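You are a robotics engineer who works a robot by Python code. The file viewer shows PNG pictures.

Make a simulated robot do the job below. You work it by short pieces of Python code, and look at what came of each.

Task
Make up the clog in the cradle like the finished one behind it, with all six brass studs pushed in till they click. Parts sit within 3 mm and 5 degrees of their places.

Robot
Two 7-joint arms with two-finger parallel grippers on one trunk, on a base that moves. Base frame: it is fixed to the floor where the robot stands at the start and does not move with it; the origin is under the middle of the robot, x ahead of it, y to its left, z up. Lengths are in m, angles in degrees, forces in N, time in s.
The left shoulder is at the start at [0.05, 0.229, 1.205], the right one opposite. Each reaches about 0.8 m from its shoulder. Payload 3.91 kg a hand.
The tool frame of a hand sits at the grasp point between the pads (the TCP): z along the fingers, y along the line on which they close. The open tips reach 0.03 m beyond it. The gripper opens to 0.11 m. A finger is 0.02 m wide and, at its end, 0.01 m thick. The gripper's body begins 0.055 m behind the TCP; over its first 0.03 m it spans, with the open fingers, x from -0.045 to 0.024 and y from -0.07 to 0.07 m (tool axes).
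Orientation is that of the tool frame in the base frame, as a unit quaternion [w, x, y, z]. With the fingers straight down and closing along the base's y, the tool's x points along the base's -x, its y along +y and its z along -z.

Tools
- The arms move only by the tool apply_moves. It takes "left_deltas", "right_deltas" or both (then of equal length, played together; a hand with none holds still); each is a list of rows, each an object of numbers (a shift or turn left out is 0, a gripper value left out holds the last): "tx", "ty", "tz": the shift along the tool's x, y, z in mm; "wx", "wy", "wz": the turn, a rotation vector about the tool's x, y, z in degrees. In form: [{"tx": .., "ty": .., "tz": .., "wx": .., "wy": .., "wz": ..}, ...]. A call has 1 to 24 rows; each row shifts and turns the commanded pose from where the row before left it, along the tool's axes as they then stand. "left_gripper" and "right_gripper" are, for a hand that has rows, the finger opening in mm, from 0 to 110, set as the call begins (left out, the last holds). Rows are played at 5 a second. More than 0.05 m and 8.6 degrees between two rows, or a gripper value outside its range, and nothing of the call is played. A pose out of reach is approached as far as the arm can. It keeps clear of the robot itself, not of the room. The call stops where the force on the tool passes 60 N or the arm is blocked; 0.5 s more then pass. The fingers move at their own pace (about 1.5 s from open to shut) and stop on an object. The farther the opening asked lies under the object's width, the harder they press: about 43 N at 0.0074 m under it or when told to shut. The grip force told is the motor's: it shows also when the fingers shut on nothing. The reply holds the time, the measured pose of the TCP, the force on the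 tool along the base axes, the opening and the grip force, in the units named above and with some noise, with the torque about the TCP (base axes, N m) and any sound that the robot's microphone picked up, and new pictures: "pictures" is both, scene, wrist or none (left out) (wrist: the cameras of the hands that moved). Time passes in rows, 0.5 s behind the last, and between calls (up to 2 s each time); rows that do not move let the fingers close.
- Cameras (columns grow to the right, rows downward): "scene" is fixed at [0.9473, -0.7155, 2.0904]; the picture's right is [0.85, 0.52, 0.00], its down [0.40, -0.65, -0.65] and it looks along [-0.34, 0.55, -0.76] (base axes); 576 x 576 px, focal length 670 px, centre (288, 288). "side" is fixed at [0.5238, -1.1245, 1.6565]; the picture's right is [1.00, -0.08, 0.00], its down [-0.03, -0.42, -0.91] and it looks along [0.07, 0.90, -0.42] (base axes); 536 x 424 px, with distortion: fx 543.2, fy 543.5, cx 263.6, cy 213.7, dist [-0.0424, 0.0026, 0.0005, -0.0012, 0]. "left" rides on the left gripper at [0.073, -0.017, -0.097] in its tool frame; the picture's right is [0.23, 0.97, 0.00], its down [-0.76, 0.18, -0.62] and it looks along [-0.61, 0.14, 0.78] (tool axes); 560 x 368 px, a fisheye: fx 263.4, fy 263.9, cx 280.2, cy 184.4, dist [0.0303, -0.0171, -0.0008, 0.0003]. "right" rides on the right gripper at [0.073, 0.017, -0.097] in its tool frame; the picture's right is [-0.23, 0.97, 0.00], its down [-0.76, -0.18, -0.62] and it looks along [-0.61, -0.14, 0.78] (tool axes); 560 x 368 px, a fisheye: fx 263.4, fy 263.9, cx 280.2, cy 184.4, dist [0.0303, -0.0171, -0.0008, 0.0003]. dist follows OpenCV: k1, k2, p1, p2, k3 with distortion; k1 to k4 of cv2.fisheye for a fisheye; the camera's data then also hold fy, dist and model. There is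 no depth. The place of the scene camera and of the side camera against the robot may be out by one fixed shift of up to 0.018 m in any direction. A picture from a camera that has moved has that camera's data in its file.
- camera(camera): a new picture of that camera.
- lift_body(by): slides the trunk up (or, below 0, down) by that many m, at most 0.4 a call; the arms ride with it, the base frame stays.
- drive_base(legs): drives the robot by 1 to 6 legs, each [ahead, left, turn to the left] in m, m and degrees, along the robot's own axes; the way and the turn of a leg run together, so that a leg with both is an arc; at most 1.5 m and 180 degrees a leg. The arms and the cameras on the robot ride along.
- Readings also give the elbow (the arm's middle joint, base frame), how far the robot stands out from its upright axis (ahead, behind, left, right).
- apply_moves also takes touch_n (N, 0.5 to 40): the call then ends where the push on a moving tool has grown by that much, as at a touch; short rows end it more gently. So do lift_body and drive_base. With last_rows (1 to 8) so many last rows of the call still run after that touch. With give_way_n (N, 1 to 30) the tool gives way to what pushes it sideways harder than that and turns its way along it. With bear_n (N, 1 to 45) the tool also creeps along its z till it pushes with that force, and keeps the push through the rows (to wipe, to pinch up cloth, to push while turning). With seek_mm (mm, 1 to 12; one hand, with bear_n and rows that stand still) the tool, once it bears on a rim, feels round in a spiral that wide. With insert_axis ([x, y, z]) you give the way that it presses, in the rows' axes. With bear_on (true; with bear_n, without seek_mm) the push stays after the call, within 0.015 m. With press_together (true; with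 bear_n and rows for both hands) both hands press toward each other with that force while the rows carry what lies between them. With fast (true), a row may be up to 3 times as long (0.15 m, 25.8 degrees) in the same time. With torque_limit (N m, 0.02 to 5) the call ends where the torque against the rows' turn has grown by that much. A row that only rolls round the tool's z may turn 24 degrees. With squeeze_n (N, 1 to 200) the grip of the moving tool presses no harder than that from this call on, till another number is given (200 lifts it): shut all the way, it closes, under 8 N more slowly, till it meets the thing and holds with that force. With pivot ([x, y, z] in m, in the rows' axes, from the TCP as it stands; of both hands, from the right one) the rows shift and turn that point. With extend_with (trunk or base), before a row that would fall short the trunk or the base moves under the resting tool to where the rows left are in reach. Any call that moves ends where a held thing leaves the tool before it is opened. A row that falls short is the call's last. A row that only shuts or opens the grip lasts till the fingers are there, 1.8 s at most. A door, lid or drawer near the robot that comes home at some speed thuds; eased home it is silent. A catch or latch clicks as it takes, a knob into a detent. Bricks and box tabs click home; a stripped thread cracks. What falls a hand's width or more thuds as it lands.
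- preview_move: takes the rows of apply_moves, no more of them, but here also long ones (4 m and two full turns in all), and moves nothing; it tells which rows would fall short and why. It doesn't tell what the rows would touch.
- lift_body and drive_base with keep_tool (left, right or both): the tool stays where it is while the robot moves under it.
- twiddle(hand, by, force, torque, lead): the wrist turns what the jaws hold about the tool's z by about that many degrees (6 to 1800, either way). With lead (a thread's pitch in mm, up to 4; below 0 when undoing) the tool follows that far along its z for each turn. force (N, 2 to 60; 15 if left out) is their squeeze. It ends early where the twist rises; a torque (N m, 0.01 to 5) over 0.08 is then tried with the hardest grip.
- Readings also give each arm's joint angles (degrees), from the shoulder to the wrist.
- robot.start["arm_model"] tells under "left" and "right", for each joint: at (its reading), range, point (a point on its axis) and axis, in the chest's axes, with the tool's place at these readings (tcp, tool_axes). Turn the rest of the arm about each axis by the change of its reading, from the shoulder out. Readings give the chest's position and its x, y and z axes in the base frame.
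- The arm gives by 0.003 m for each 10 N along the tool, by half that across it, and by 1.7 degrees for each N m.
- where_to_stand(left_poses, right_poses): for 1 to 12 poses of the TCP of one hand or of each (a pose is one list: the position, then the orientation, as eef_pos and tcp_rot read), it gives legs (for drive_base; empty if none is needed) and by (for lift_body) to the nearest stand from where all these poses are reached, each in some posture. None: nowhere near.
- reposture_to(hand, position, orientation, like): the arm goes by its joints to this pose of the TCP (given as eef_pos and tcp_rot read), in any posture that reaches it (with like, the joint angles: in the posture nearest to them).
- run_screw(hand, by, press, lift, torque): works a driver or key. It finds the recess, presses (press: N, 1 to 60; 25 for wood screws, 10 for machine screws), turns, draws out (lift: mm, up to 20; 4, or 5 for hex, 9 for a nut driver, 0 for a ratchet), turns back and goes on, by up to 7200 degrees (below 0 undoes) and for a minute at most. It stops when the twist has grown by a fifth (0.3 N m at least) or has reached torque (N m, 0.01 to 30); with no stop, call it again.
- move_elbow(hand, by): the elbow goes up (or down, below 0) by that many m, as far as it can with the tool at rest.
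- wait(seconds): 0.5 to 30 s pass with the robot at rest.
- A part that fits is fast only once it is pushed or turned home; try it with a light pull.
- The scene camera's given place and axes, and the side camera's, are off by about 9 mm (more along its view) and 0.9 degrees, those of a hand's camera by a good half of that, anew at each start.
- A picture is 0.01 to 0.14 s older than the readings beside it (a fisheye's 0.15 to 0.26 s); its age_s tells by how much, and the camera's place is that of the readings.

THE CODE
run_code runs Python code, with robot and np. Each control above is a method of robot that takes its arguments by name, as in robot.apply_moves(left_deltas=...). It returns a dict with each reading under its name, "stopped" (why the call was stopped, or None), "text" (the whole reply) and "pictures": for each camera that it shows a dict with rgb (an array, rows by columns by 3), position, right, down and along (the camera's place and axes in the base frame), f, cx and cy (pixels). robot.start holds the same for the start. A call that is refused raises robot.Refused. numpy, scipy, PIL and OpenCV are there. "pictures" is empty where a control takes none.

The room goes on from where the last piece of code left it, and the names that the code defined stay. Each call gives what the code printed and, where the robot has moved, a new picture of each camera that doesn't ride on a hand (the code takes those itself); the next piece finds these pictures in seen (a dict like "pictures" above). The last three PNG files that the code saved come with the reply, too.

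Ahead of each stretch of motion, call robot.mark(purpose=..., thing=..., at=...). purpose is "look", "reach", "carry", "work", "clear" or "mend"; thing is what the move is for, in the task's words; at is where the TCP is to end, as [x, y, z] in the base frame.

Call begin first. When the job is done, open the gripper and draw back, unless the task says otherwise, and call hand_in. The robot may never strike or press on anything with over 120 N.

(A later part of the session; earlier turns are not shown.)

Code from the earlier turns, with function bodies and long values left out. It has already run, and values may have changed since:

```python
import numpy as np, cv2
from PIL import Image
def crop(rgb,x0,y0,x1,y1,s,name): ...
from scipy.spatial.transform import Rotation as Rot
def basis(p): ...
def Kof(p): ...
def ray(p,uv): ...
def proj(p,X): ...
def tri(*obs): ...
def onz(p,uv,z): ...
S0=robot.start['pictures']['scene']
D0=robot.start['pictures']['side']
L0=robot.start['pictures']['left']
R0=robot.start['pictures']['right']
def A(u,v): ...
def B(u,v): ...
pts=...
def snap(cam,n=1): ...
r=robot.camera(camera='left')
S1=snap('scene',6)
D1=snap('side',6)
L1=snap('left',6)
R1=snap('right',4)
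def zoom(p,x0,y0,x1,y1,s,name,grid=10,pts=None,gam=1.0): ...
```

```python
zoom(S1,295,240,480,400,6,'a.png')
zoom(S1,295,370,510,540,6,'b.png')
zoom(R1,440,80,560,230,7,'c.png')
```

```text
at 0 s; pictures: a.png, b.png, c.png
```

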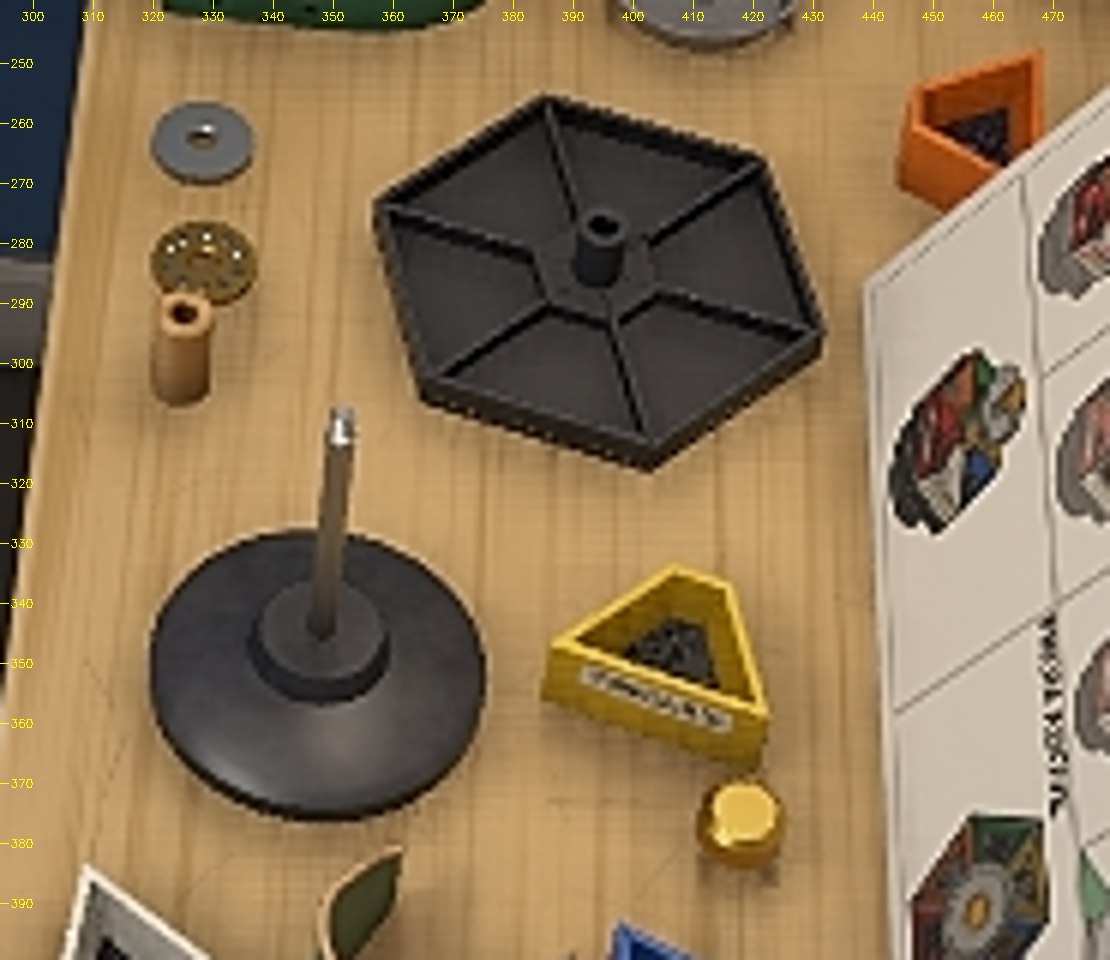

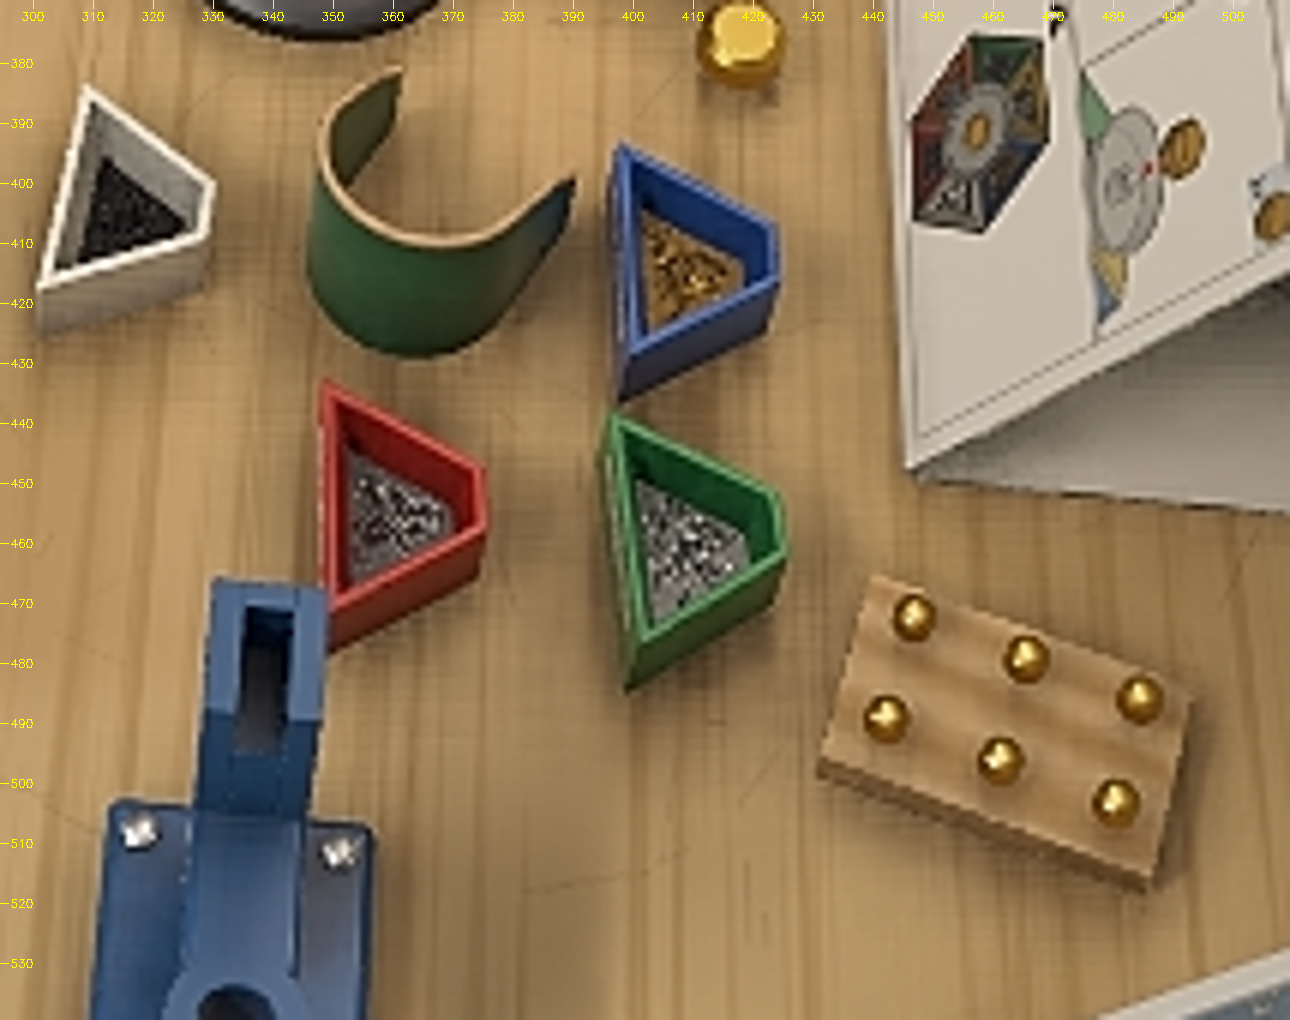

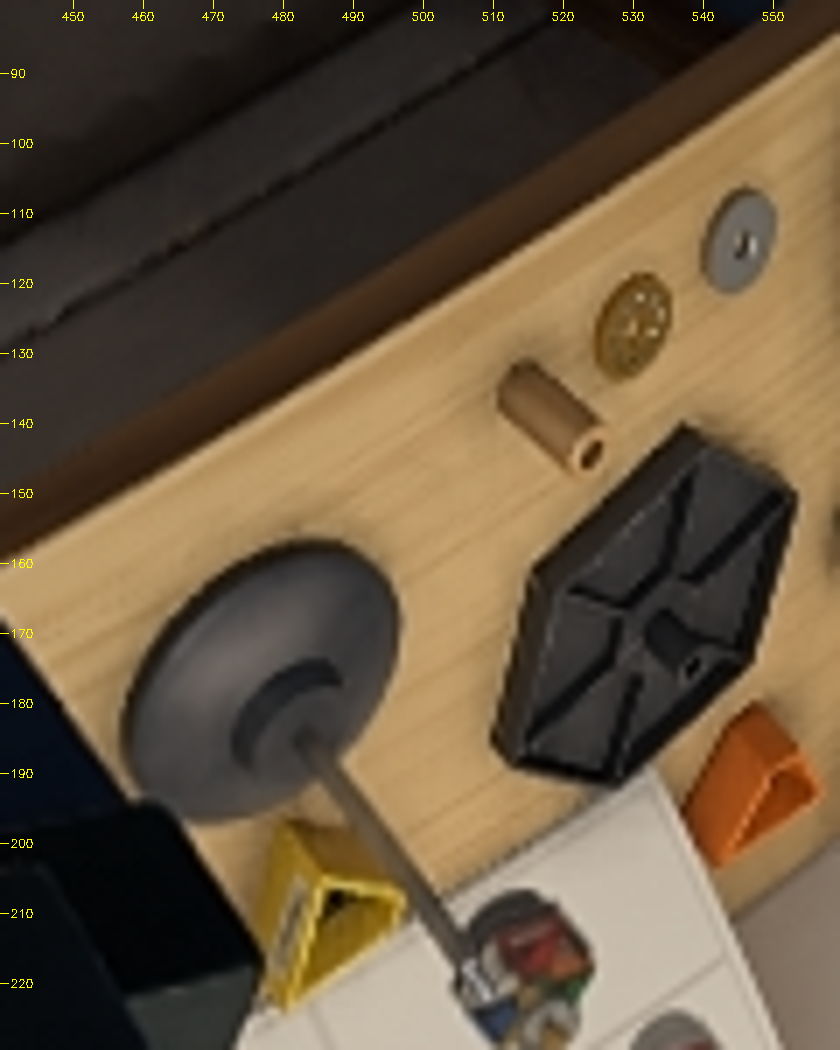

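```python
from scipy.optimize import least_squares
def Z(x0,y0,s): return lambda X,Y:(x0+X/s-.5,y0+Y/s-.5)
VIEWS={'S':('scene',S1),'D':('side',D1),'L1':('left',L1),'R1':('right',R1)}
OBS={}
def ob(view,z,**k):
    for n,uv in k.items(): OBS.setdefault(n,{})[view]=z(*uv)
ob('L1',Z(320,80,6),pegH=(725,457),pegT=(669,734),hR1=(621,487),hR2=(569,694),hR3=(556,769),scrNR=(502,205),scrNL=(738,179),inH=(1089,201),inT=(1006,460),tabA=(297,424),tabB=(366,417),upR=(115,256),upL=(353,229),tcorner=(1152,78))
ob('S',Z(315,110,8),pegH=(274,411),pegT=(676,436),hR1=(317,512),hR2=(607,550),hR3=(735,558),scrNR=(74,716),scrNL=(93,515),scrFR=(989,778),inH=(188,169),inT=(540,215),tabB=(105,666),upR=(57,1053),uR2=(127,1044),uR3=(254,1052),tcorner=(72,130))
ob('D',Z(130,170,8),pegH=(392,233),pegT=(680,169),hR1=(460,282),hR2=(680,243),hR3=(767,222),scrNR=(322,512),scrNL=(238,418),scrFR=(977,354),inH=(140,246),upR=(472,688),upL=(393,592),uR2=(526,652),uR3=(627,628),wash=(606,745),tube=(750,805),rod=(1094,622),tcorner=(17,281))
ob('L1',Z(10,110,4),wash=(1186,113),tube=(957,189),rod=(719,460),hub=(1131,377),brass=(1071,140),knob=(786,462),prs=(334,329),yelA=(826,486),yelB=(899,469),hlA=(673,329),hlB=(667,402))
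ob('S',Z(295,240,6),wash=(203,138),tube=(184,313),rod=(342,415),hub=(603,226),brass=(204,259),knob=(741,822),yelA=(765,712),yelB=(552,648),card=(865,287))
ob('S',Z(295,370,6),b1=(914,617),b2=(1026,659),b3=(1139,699),b4=(886,718),b5=(1001,760),b6=(1116,802),prs=(138,830),cardB=(908,468),whA=(86,86),whB=(39,290),rdA=(326,382),blA=(621,146),hlA=(400,72))
ob('D',Z(250,270,6),b1=(889,324),b2=(971,308),b3=(1053,296),b4=(931,378),b5=(1014,361),b6=(1098,348),prs=(538,697),cardB=(797,287),whA=(75,302),whB=(161,417),rdA=(408,372),blA=(462,174),knob=(468,126),yelA=(441,50),yelB=(267,63))
ob('R1',Z(440,80,7),wash=(742,243),tube=(589,454),rod=(482,990),hub=(693,668),brass=(636,325),card=(652,770))
ob('L1',Z(10,110,4),card=(1168,461))
def corr(p,d):
    # d: rotvec (rad) and shift (m), both in the camera's own axes
    q=dict(p); Bm=basis(p); q['position']=np.array(p['position'])+Bm@d[3:6]; B2=Bm@Rot.from_rotvec(d[:3]).as_matrix()
    q['right'],q['down'],q['along']=B2.T; return q
CAM={c:np.zeros(6) for c in('scene','side','left','right')}
PT={}
def bundle(verbose=True):
    names=[n for n in OBS if len(OBS[n])>=2]; cams=list(CAM)
    X0=[PT[n] if n in PT else tri(*[(VIEWS[v][1],uv) for v,uv in OBS[n].items()])[0] for n in names]
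    def res(x,det=False):
        C={c:x[6*i:6*i+6] for i,c in enumerate(cams)}; P=x[24:].reshape(-1,3); out=[];dd=[]
        for v,(c,p) in VIEWS.items():
            idx=[i for i,n in enumerate(names) if v in OBS[n]]
            if not idx: continue
            e=np.atleast_2d(proj(corr(p,C[c]),P[idx]))-np.array([OBS[names[i]][v] for i in idx]); out.append(e.ravel()/0.5)
            dd+=[(v,names[i],ee) for i,ee in zip(idx,e)]
        for c in cams:
            f=1 if c in('scene','side') else .5
            out.append(C[c][:3]/np.radians(.6*f)); out.append(C[c][3:]/(.01 if f==1 else .003))
        return dd if det else np.concatenate(out)
    s=least_squares(res,np.r_[np.concatenate([CAM[c] for c in cams]),np.ravel(X0)],loss='soft_l1',x_scale=0.01)
    for i,c in enumerate(cams): CAM[c]=s.x[6*i:6*i+6]
    for n,P in zip(names,s.x[24:].reshape(-1,3)): PT[n]=P
    if verbose:
        for c in cams: print(c,np.degrees(CAM[c][:3]),CAM[c][3:]*1000)
        print([(v,n,np.round(e,1).tolist()) for v,n,e in res(s.x,True) if np.hypot(*e)>1])
bundle()
for n in PT: print(n,PT[n])
d=PT['pegT']-PT['pegH']; print(np.degrees(np.arctan2(d[1],d[0])),np.linalg.norm(d))
d=PT['scrFR']-PT['scrNR']; print(np.degrees(np.arctan2(d[1],d[0])),np.linalg.norm(d))
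d=PT['inT']-PT['inH']; print(np.degrees(np.arctan2(d[1],d[0])),np.linalg.norm(d))
```

```text
scene [-0.7879  0.4126  0.9369] [ 6.281   5.4485 -4.1614]
side [0.3337 0.5165 0.7452] [6.5755 5.5884 2.3902]
left [0.0244 0.0202 0.224 ] [-0.3789 -3.9871 -4.137 ]
right [-0.3565 -0.1215 -0.1886] [2.2681 1.5249 1.0099]
[('S', 'yelA', [-0.0, 1.1]), ('S', 'yelB', [2.7, -2.5]), ('S', 'hlA', [-1.3, 0.3]), ('D', 'cardB', [-1.0, -0.3]), ('L1', 'hub', [-0.0, 1.4]), ('L1', 'yelB', [-15.8, -15.7]), ('L1', 'hlA', [0.8, 4.7]), ('R1', 'rod', [1.2, 0.1])]
pegH [0.3969 0.5356 0.9501]
pegT [0.5153 0.5893 0.9504]
hR1 [0.4251 0.5122 0.9369]
hR2 [0.5145 0.5423 0.9375]
hR3 [0.5514 0.5593 0.9377]
scrNR [0.3655 0.4642 0.8588]
scrNL [0.3239 0.555  0.8599]
inH [0.2658 0.7344 0.8648]
inT [0.3892 0.7739 0.8651]
tabB [0.4129 0.3898 0.9621]
upR [0.4294 0.3359 0.846 ]
upL [0.3954 0.4191 0.845 ]
tcorner [0.2029 0.7652 0.8384]
scrFR [0.6402 0.59   0.8579]
uR2 [0.4504 0.3428 0.8558]
uR3 [0.4877 0.3589 0.8562]
wash [0.4804 0.2765 0.8516]
tube [0.5317 0.1625 0.89  ]
rod [0.6412 0.0648 1.0065]
hub [0.6508 0.2878 0.8844]
brass [0.511  0.2196 0.8512]
knob [0.8043 0.0764 0.8615]
prs [ 0.7576 -0.2823  0.8639]
yelA [0.7968 0.1085 0.8823]
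yelB [0.7198 0.1094 0.8785]
hlA [ 0.7041 -0.0005  0.868 ]
card [0.7464 0.3392 0.8528]
b1 [ 0.939  -0.0995  0.872 ]
b2 [ 0.9746 -0.0952  0.8734]
b3 [ 1.0102 -0.0896  0.8726]
b4 [ 0.944  -0.1356  0.8724]
b5 [ 0.9798 -0.1303  0.8732]
b6 [ 1.0155 -0.1249  0.8727]
cardB [ 0.9179 -0.0414  0.8509]
whA [ 0.6179 -0.0681  0.8846]
whB [ 0.6433 -0.1457  0.8862]
rdA [ 0.7409 -0.1263  0.8843]
blA [0.7877 0.0038 0.8847]
24.410304444179236 0.12999671909780577
24.60162388875006 0.30219044609096685
17.72939980932879 0.12953165884683573
at 0 s; pictures: none, as the robot has not moved
```

```python
del OBS['yelB'],OBS['hlA'],PT['yelB'],PT['hlA']
bundle()
TH=np.radians(24.5); RT=Rot.from_euler('z',TH).as_matrix(); OT=np.r_[PT['pegH'][:2],0]
def toT(X): return (np.array(X)-OT)@RT
def toB(X): return np.array(X)@RT.T+OT
def cp(v): c,p=VIEWS[v]; return corr(p,CAM[c])
for n in PT: print(n,toT(PT[n]))
print('robot',toT([0,0,0]))
S=cp('S');D=cp('D')
def ortho(p,u0,u1,v0,v1,z,res,name,grid=0.05,gam=1):
    us=np.arange(u1,u0,-res); vs=np.arange(v1,v0,-res)
    U,V=np.meshgrid(us,vs,indexing='ij'); X=toB(np.c_[U.ravel(),V.ravel(),np.full(U.size,z)])
    uv=proj(p,X).reshape(U.shape+(2,)).astype(np.float32)
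    im=cv2.remap(np.asarray(p['rgb'],np.uint8),uv[...,0],uv[...,1],cv2.INTER_CUBIC)
    if gam!=1: im=(255*(im/255.)**gam).astype(np.uint8)
    raw=im.copy()
    if grid:
        for u in np.arange(np.ceil(u0/grid)*grid,u1,grid):
            Y=int((u1-u)/res); cv2.line(im,(0,Y),(12,Y),(255,255,0),1); cv2.putText(im,'%.0f'%(u*1000),(14,Y+4),0,0.4,(255,255,0),1)
            for v in np.arange(np.ceil(v0/grid)*grid,v1,grid): cv2.circle(im,(int((v1-v)/res),Y),1,(0,255,255),-1)
        for v in np.arange(np.ceil(v0/grid)*grid,v1,grid):
            Xx=int((v1-v)/res); cv2.line(im,(Xx,0),(Xx,12),(255,255,0),1); cv2.putText(im,'%.0f'%(v*1000),(Xx-12,24),0,0.4,(255,255,0),1)
    if name: Image.fromarray(im).save(name)
    return im
ortho(S,-0.2,0.6,-1.1,0.4,0.845,0.001,'a.png');
zoom(D1,0,0,536,424,2,'b.png',grid=50)
for k,(a,b) in pts.items(): 
    X,e=tri((S,A(*a)),(D,B(*b))); print(k,toT(X),e)
```

```text
scene [-0.7434  0.3952  0.9464] [ 6.8714  6.7794 -3.5491]
side [0.3404 0.51   0.7222] [6.8214 5.6904 2.5459]
left [0.0097 0.0031 0.2232] [-0.2965 -4.04   -4.4304]
right [-0.3644 -0.1245 -0.1877] [2.1415 1.6004 0.9735]
[('D', 'cardB', [-1.0, -0.3]), ('L1', 'hub', [-0.0, 1.4]), ('R1', 'rod', [1.2, 0.1])]
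pegH [0.   0.   0.95]
pegT [ 0.13   -0.0003  0.9504]
hR1 [ 0.016  -0.0331  0.9368]
hR2 [ 0.1098 -0.0428  0.9376]
hR3 [ 0.1503 -0.0427  0.9377]
scrNR [-0.0583 -0.052   0.8587]
scrNL [-0.0585  0.0479  0.8598]
inH [-0.0369  0.2353  0.8647]
inT [0.0917 0.2199 0.8652]
tabB [-0.0459 -0.1393  0.9619]
upR [-0.0533 -0.1953  0.846 ]
upL [-0.0497 -0.1055  0.845 ]
tcorner [-0.0814  0.2894  0.8384]
scrFR [ 0.2437 -0.0519  0.8582]
uR2 [-0.0313 -0.1979  0.8559]
uR3 [ 0.0093 -0.1987  0.8563]
wash [-0.0315 -0.2706  0.8516]
tube [-0.0321 -0.3957  0.8901]
rod [ 0.027  -0.53    1.0066]
hub [ 0.1282 -0.331   0.8844]
brass [-0.0272 -0.3351  0.8512]
knob [ 0.1802 -0.5871  0.8618]
prs [-0.011  -0.8941  0.8643]
yelA [ 0.1866 -0.5547  0.8825]
card [ 0.2364 -0.324   0.8529]
b1 [ 0.2296 -0.8032  0.8726]
b2 [ 0.2637 -0.814   0.8741]
b3 [ 0.2984 -0.8237  0.8733]
b4 [ 0.2192 -0.8381  0.873 ]
b5 [ 0.2539 -0.8481  0.8738]
b6 [ 0.2886 -0.858   0.8733]
cardB [ 0.2345 -0.7416  0.8515]
whA [-0.0492 -0.6413  0.8848]
whB [-0.0582 -0.7224  0.8864]
rdA [ 0.0385 -0.7453  0.8846]
blA [ 0.1349 -0.6464  0.8851]
robot [-0.5834 -0.3229  0.    ]
sole hole heel [0.0004 0.0013 0.9491] [0.2, 0.2]
sole hole toe [0.1297 0.     0.9507] [0.3, 0.3]
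side1 [ 0.0156 -0.0313  0.9364] [0.3, 0.3]
side2 [ 0.1094 -0.043   0.938 ] [0.0, 0.0]
side3 [ 0.1502 -0.0406  0.9364] [0.4, 0.4]
screwNL [-0.0591 -0.0534  0.8597] [0.5, 0.5]
screwNR [ 0.2437 -0.0516  0.8586] [0.1, 0.1]
screwFL [-0.059  0.048  0.859] [0.4, 0.4]
insole heel [-0.0371  0.2333  0.8667] [0.4, 0.4]
upper h1 [-0.031  -0.1954  0.8549] [0.0, 0.0]
upper h2 [ 0.0094 -0.1975  0.8555] [0.5, 0.5]
stud a [0.3238 0.0666 1.0308] [0.7, 0.7]
stud b [0.3226 0.0293 1.0298] [0.1, 0.1]
stud c [ 0.3272 -0.0691  1.0325] [0.1, 0.1]
tabtopL [0.3581 0.0045 1.1361] [0.5, 0.5]
tabtopR [0.3826 0.0063 1.1356] [0.3, 0.3]
benchfoot [ 0.3102 -0.1332  0.8467] [2.6, 2.6]
at 0 s; pictures: a.png, b.png
```

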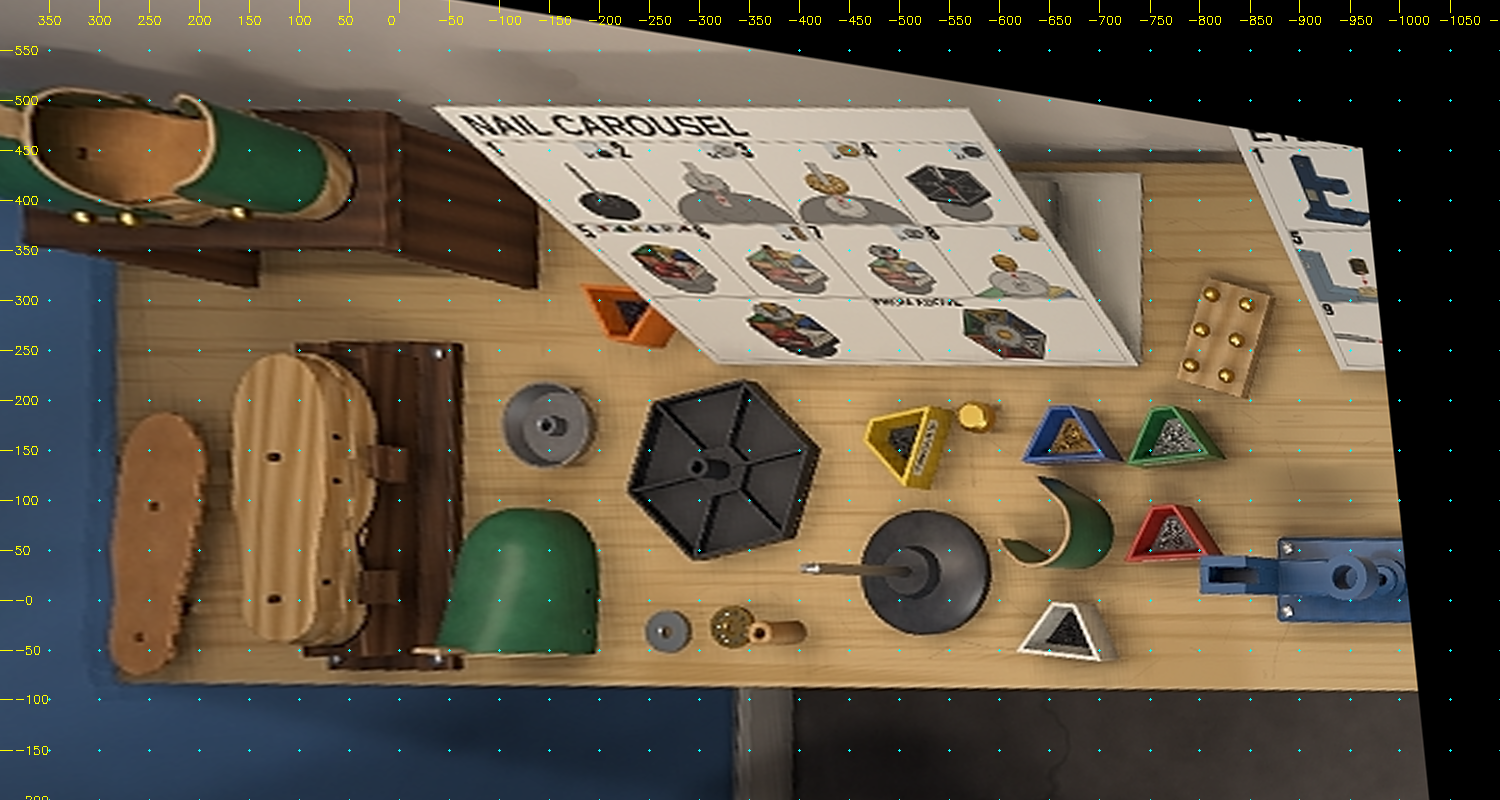

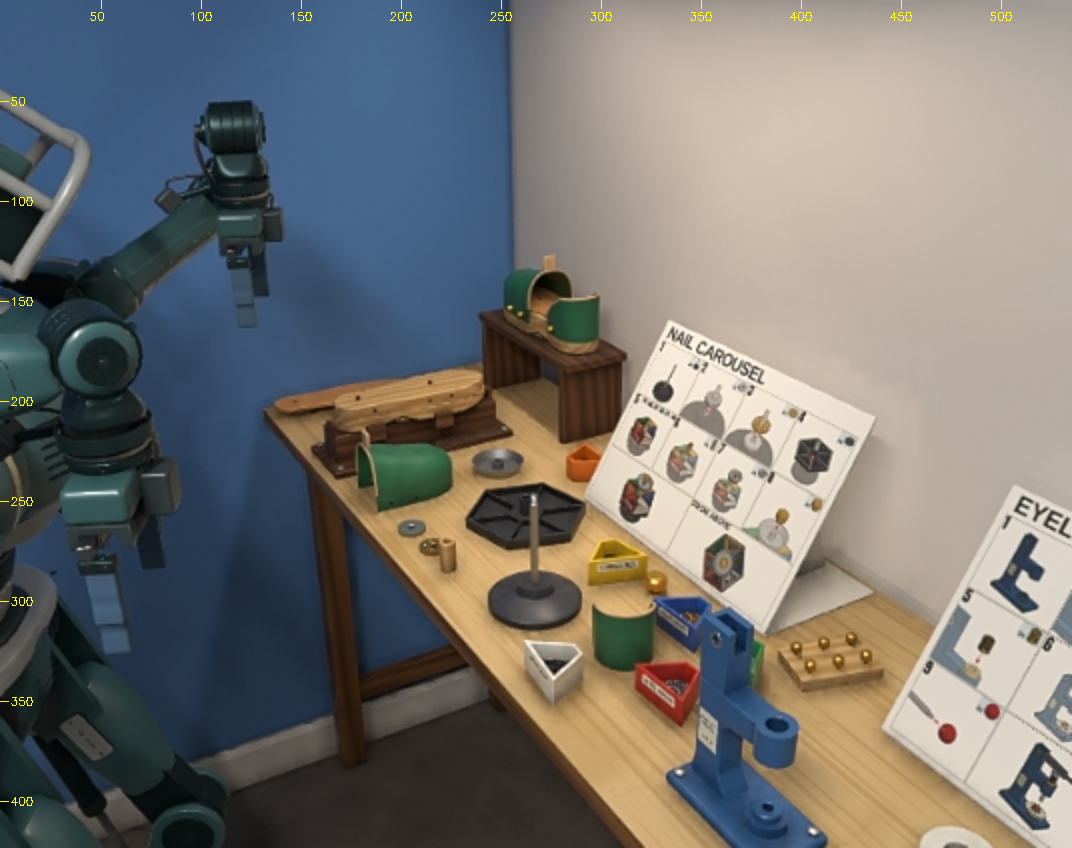

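```python
zoom(D1,0,280,260,424,5,'a.png',gam=0.6)
zoom(S1,190,0,320,170,7,'b.png',gam=0.6)
zoom(D1,20,30,170,340,4,'c.png',gam=0.6)
```

```text
at 0 s; pictures: a.png, b.png, c.png
```

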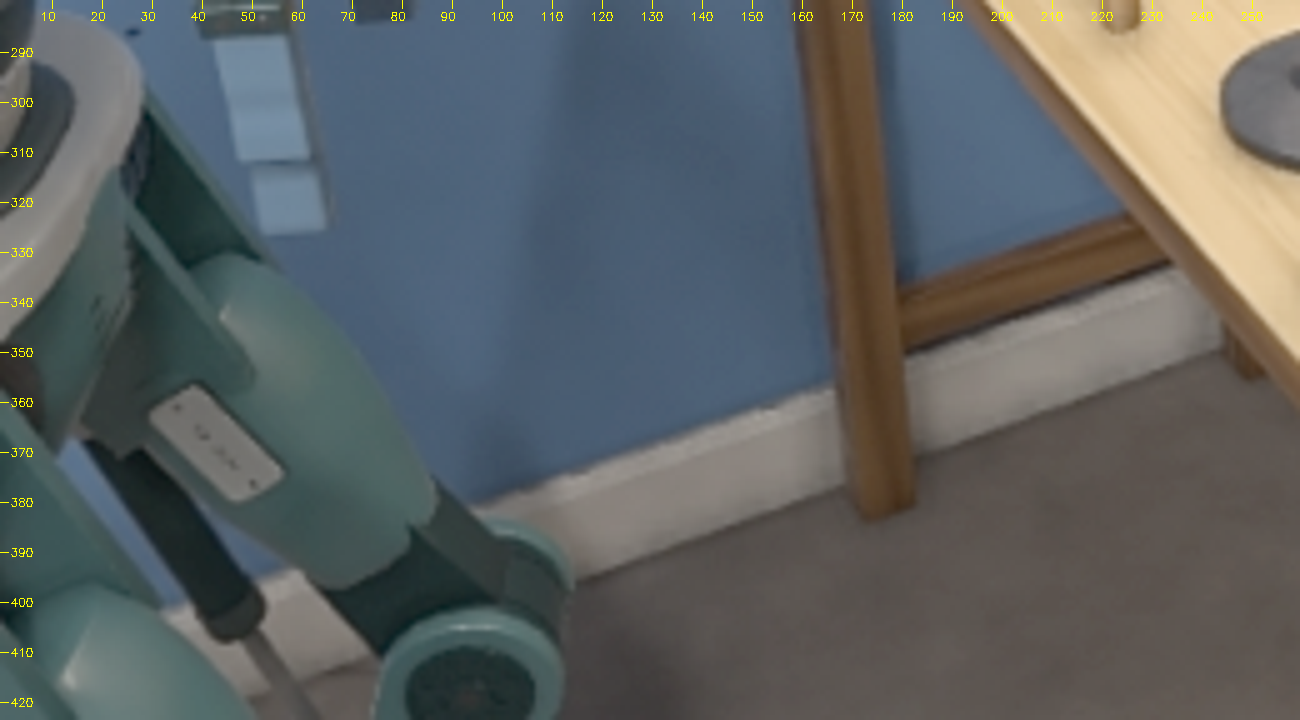

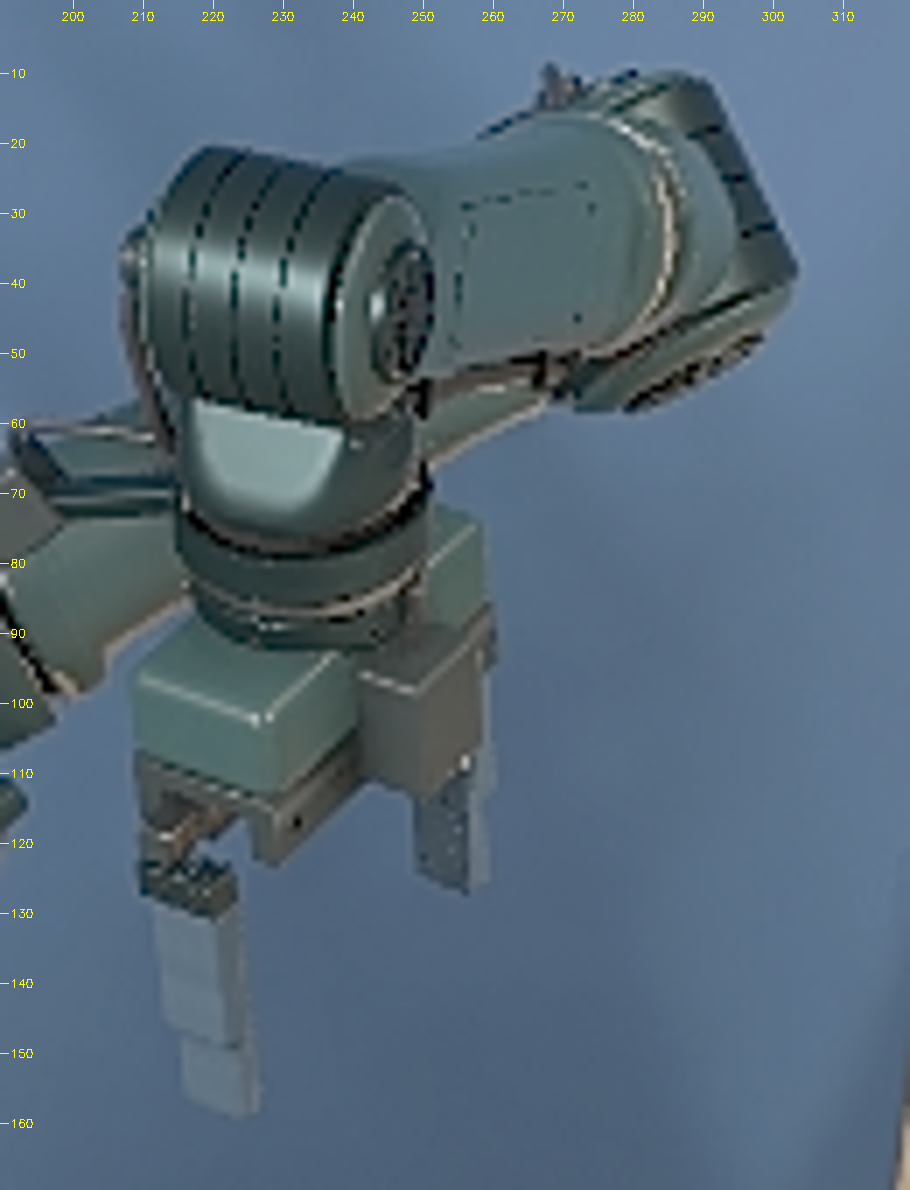

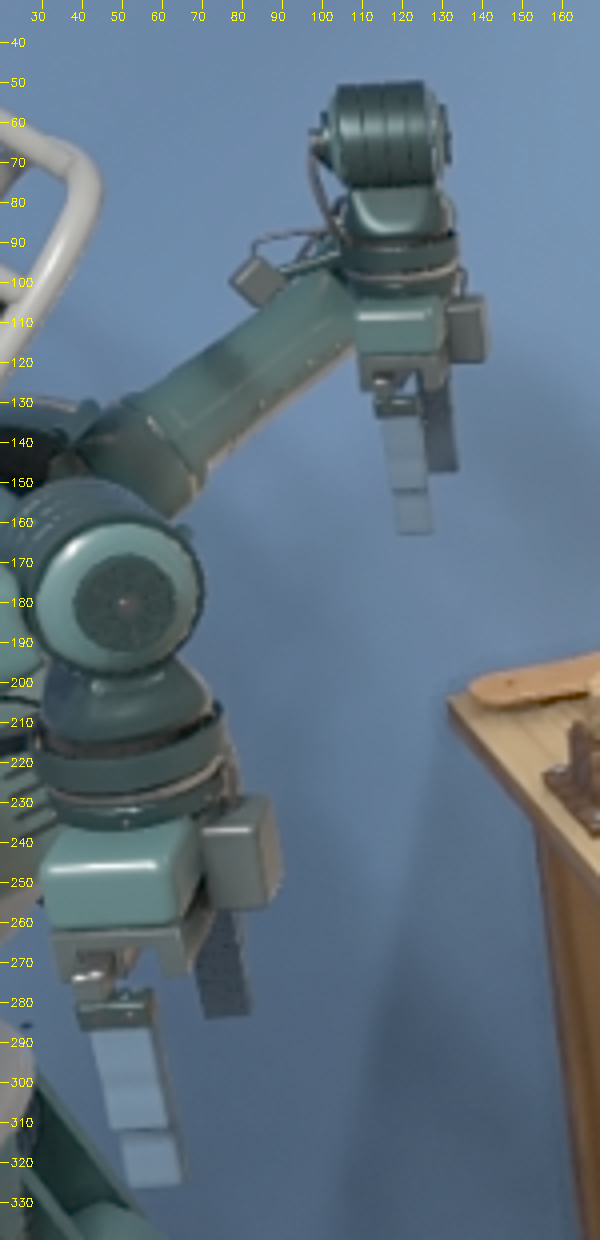

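```python
z=Z(0,280,5)
for q in[(600,577),(840,486),(1000,432),(1200,356),(863,521),(917,508)]: print('floor',toT(onz(D,z(*q),0)))
for q in[(315,301),(260,296),(300,302)]: print('floorS',toT(onz(S,q,0)))
# room corner: intersect vertical planes
def onv(p,uv,v):
    o,d=ray(p,uv); o=toT(o); d=d@RT; return o+d*(v-o[1])/d[1]
def onu(p,uv,u):
    o,d=ray(p,uv); o=toT(o); d=d@RT; return o+d*(u-o[0])/d[0]
for v in(.29,.30,.31,.32,.33):
    print(v,onv(D,(255,10),v),onv(D,(256,140),v),onv(S,(520.5,91),v),onv(S,(547,3),v),onv(cp('L1'),(470.8,231),v))
print(toT(tri((S,(520.5,91)),(D,(256,140)))[0]))
zoom(S1,200,230,320,330,8,'a.png',gam=0.6)
zoom(S1,480,0,576,140,7,'b.png',gam=0.7)
zoom(L1,370,0,560,368,3,'c.png',gam=0.7,grid=20)
```

```text
floor [-0.237   0.2669  0.    ]
floor [-0.0197  0.2717  0.    ]
floor [0.1317 0.2665 0.    ]
floor [0.3376 0.2701 0.    ]
floor [-0.0182  0.2198  0.    ]
floor [0.0287 0.2115 0.    ]
floorS [-0.0852  0.2788  0.    ]
floorS [-0.3059  0.2825  0.    ]
floorS [-0.144   0.2679  0.    ]
0.29 [0.4564 0.29   1.499 ] [0.4528 0.29   1.0018] [0.4606 0.29   0.9949] [0.4599 0.29   1.2486] [0.4503 0.29   0.8401]
0.3 [0.4619 0.3    1.4982] [0.4583 0.3    0.9984] [0.4634 0.3    0.9883] [0.4627 0.3    1.2435] [0.4639 0.3    0.8309]
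0.31 [0.4674 0.31   1.4974] [0.4638 0.31   0.9949] [0.4663 0.31   0.9817] [0.4655 0.31   1.2385] [0.4775 0.31   0.8216]
0.32 [0.473  0.32   1.4966] [0.4692 0.32   0.9914] [0.4691 0.32   0.9752] [0.4684 0.32   1.2334] [0.4911 0.32   0.8124]
0.33 [0.4785 0.33   1.4958] [0.4747 0.33   0.9879] [0.4719 0.33   0.9686] [0.4712 0.33   1.2284] [0.5047 0.33   0.8032]
[0.4574 0.2909 0.9983]
at 0 s; pictures: a.png, b.png, c.png
```

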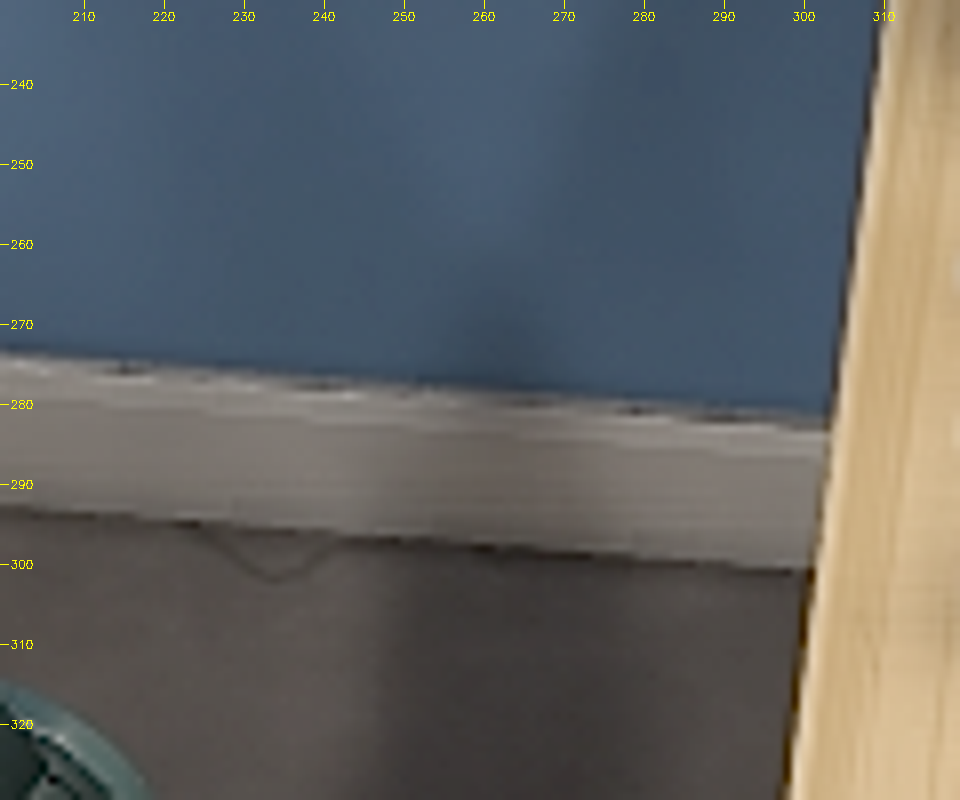

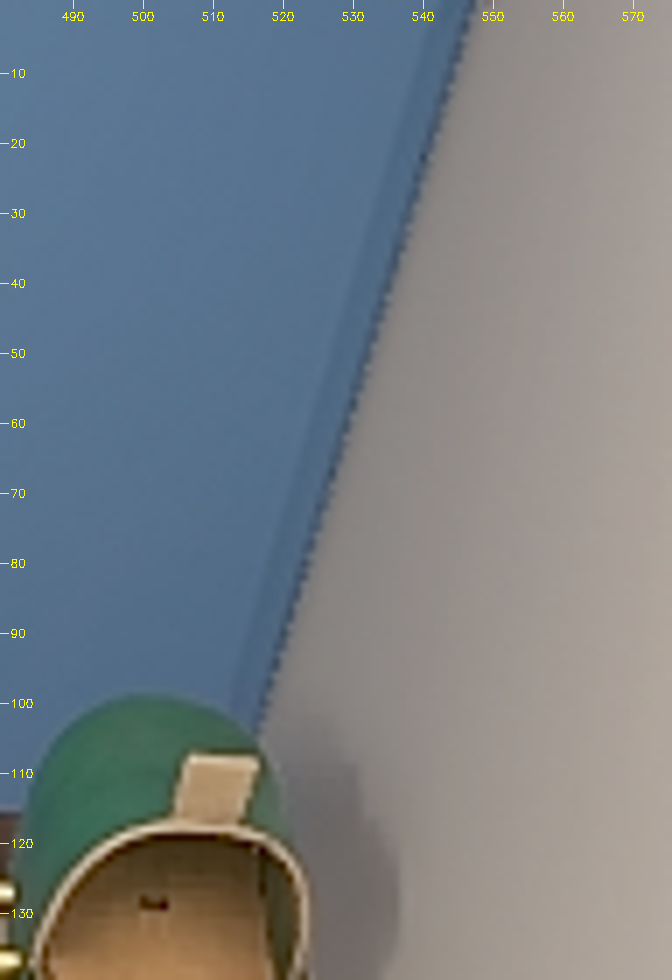

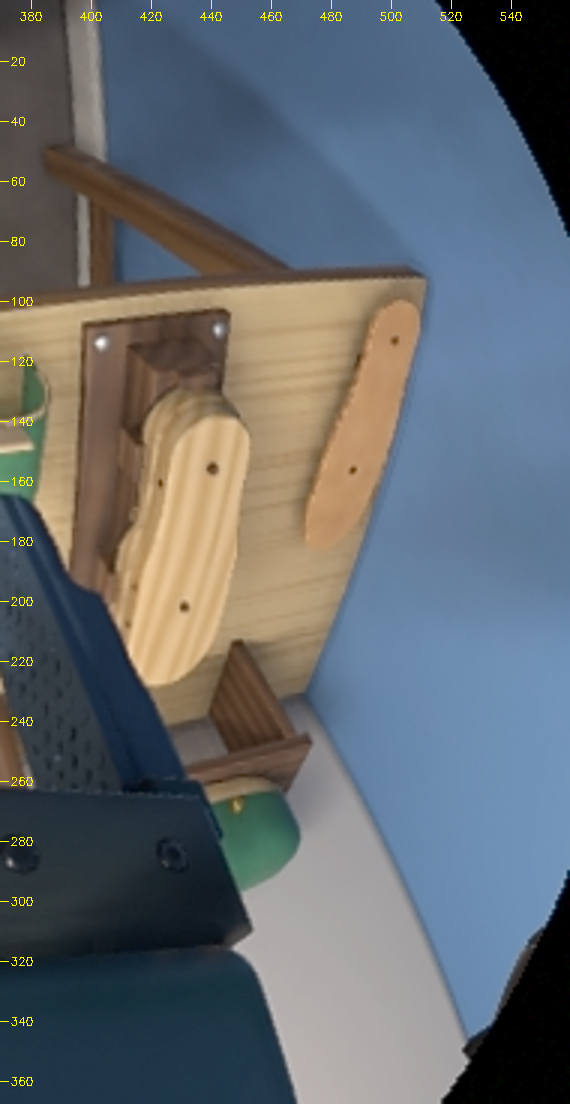

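```python
from scipy.spatial.transform import Slerp
from scipy.interpolate import PchipInterpolator
ST={k:v for k,v in robot.start.items() if k not in('pictures','arm_model')}
def upd(r):
    for k,v in r.items():
        if k not in('pictures',): ST[k]=v
    return r
def q2R(q): return Rot.from_quat([q[1],q[2],q[3],q[0]]).as_matrix()
def R2q(R): q=Rot.from_matrix(R).as_quat(); return [float(q[3]),float(q[0]),float(q[1]),float(q[2])]
def poseB(h): return np.array(ST[h+'_eef_pos'],float),q2R(ST[h+'_tcp_rot'])
def poseT(h): p,R=poseB(h); return toT(p),RT.T@R
def rx(a): return Rot.from_euler('x',a,degrees=True).as_matrix()
def ry(a): return Rot.from_euler('y',a,degrees=True).as_matrix()
def rz(a): return Rot.from_euler('z',a,degrees=True).as_matrix()
DOWN=np.diag([-1.,1,-1])
def path(p0,R0,wps,n=None,vmax=0.04,wmax=7.0,ease=True):
    # smooth path through the waypoints (table frame); returns list of poses
    P=np.array([p0]+[w[0] for w in wps]); Rs=[R0]+[w[1] for w in wps]
    seg=[max(np.linalg.norm(P[i+1]-P[i])/vmax,np.degrees(Rot.from_matrix(Rs[i].T@Rs[i+1]).magnitude())/wmax,1e-3) for i in range(len(wps))]
    s=np.r_[0,np.cumsum(seg)]
    f=PchipInterpolator(s,P) if len(wps)>1 else (lambda t:P[0]+np.outer(t/s[-1],P[1]-P[0]))
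    sl=Slerp(s,Rot.from_matrix(Rs))
    if n is None: n=max(int(np.ceil(s[-1]+(2 if ease and s[-1]>1.5 else 0))),1)
    w=np.ones(n)
    if ease and n>=4: w[0]=w[-1]=.4; w[1]=w[-2]=.8
    t=np.minimum(np.cumsum(w)/w.sum()*s[-1],s[-1])
    return list(zip(f(t),sl(t).as_matrix()))
def rows_of(p,R,poses):
    rows=[]
    for p2,R2 in poses:
        t=R.T@(p2-p)*1000; w=np.degrees(Rot.from_matrix(R.T@R2).as_rotvec())
        rows.append(dict(zip(('tx','ty','tz','wx','wy','wz'),[round(float(a),3) for a in np.r_[t,w]]))); p,R=p2,R2
    return rows
AM=robot.start['arm_model']
def fk(h,q):
    m=AM[h]; R=np.eye(3); t=np.zeros(3); pts=[]
    for i in range(7):
        a=np.array(m['axis'][i]); a=a/np.linalg.norm(a); c=np.array(m['point'][i]); pts.append(R@c+t)
        Ri=Rot.from_rotvec(a*np.radians(q[i]-m['at'][i])).as_matrix(); t=R@(c-Ri@c)+t; R=R@Ri
    return R@np.array(m['tcp'])+t, R@np.array(m['tool_axes']).T, np.array(pts)
def chestT():
    return toT(ST['chest position']), RT.T@np.array(ST['chest axes']).T
def ik(h,p,R,chest,q0,wq=0.002):
    c,C=chest; pl=C.T@(p-c); Rl=C.T@R; rg=np.array(AM[h]['range']); q0=np.clip(q0,rg[:,0]+.5,rg[:,1]-.5)
    def f(q):
        a,B_,_=fk(h,q); return np.r_[(a-pl)*100,Rot.from_matrix(Rl.T@B_).as_rotvec()*20,wq*(q-q0)]
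    s=least_squares(f,q0,bounds=(rg[:,0],rg[:,1])); a,B_,pts=fk(h,s.x)
    return s.x,np.linalg.norm(a-pl),pts@C.T+c
for h in('left','right'):
    a,B_,pts_=fk(h,ST[h+'_joint angles']); print(h,a,pts_[3],np.linalg.norm(pts_[3]-pts_[1]),np.linalg.norm(pts_[5]-pts_[3]))
p,R=poseT('left')
r=robot.preview_move(left_deltas=rows_of(p,R,[(np.array([-0.05,0.1,1.05]),DOWN)])); print(r)
# hand outline check against the pictures
def boxpts(x0,x1,y0,y1,z0,z1): return np.array([[x,y,z] for x in(x0,x1) for y in(y0,y1) for z in(z0,z1)])
pb,Rb=poseB('left')
G=np.r_[boxpts(-.01,.01,-.065,-.055,.03,.03),boxpts(-.01,.01,.055,.065,.03,.03),boxpts(-.024,.024,-.07,.07,-.055,-.085)]
zoom(S1,200,60,275,170,10,'a.png',gam=0.6,pts=proj(S,G@Rb.T+pb))
pb,Rb=poseB('right')
zoom(D1,20,200,110,340,8,'b.png',gam=0.6,pts=proj(D,G@Rb.T+pb))
zoom(L1,150,100,430,260,4,'c.png',gam=0.6,pts=proj(cp('L1'),G[:16]@poseB('left')[1].T+poseB('left')[0]))
```

```text
left [0.3037 0.1794 0.0543] [0.2462 0.4429 0.1109] 0.31068614373865366 0.3007008153968127
right [ 0.2766 -0.365  -0.0118] [ 0.0138 -0.5058  0.1364] 0.31068699813118983 0.30064691974584207
{'stopped': None, 'text': 'every row is in reach', 'every row is in reach': '', 'pictures': {}}
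at 0 s; pictures: scene, side, a.png, b.png, c.png
```

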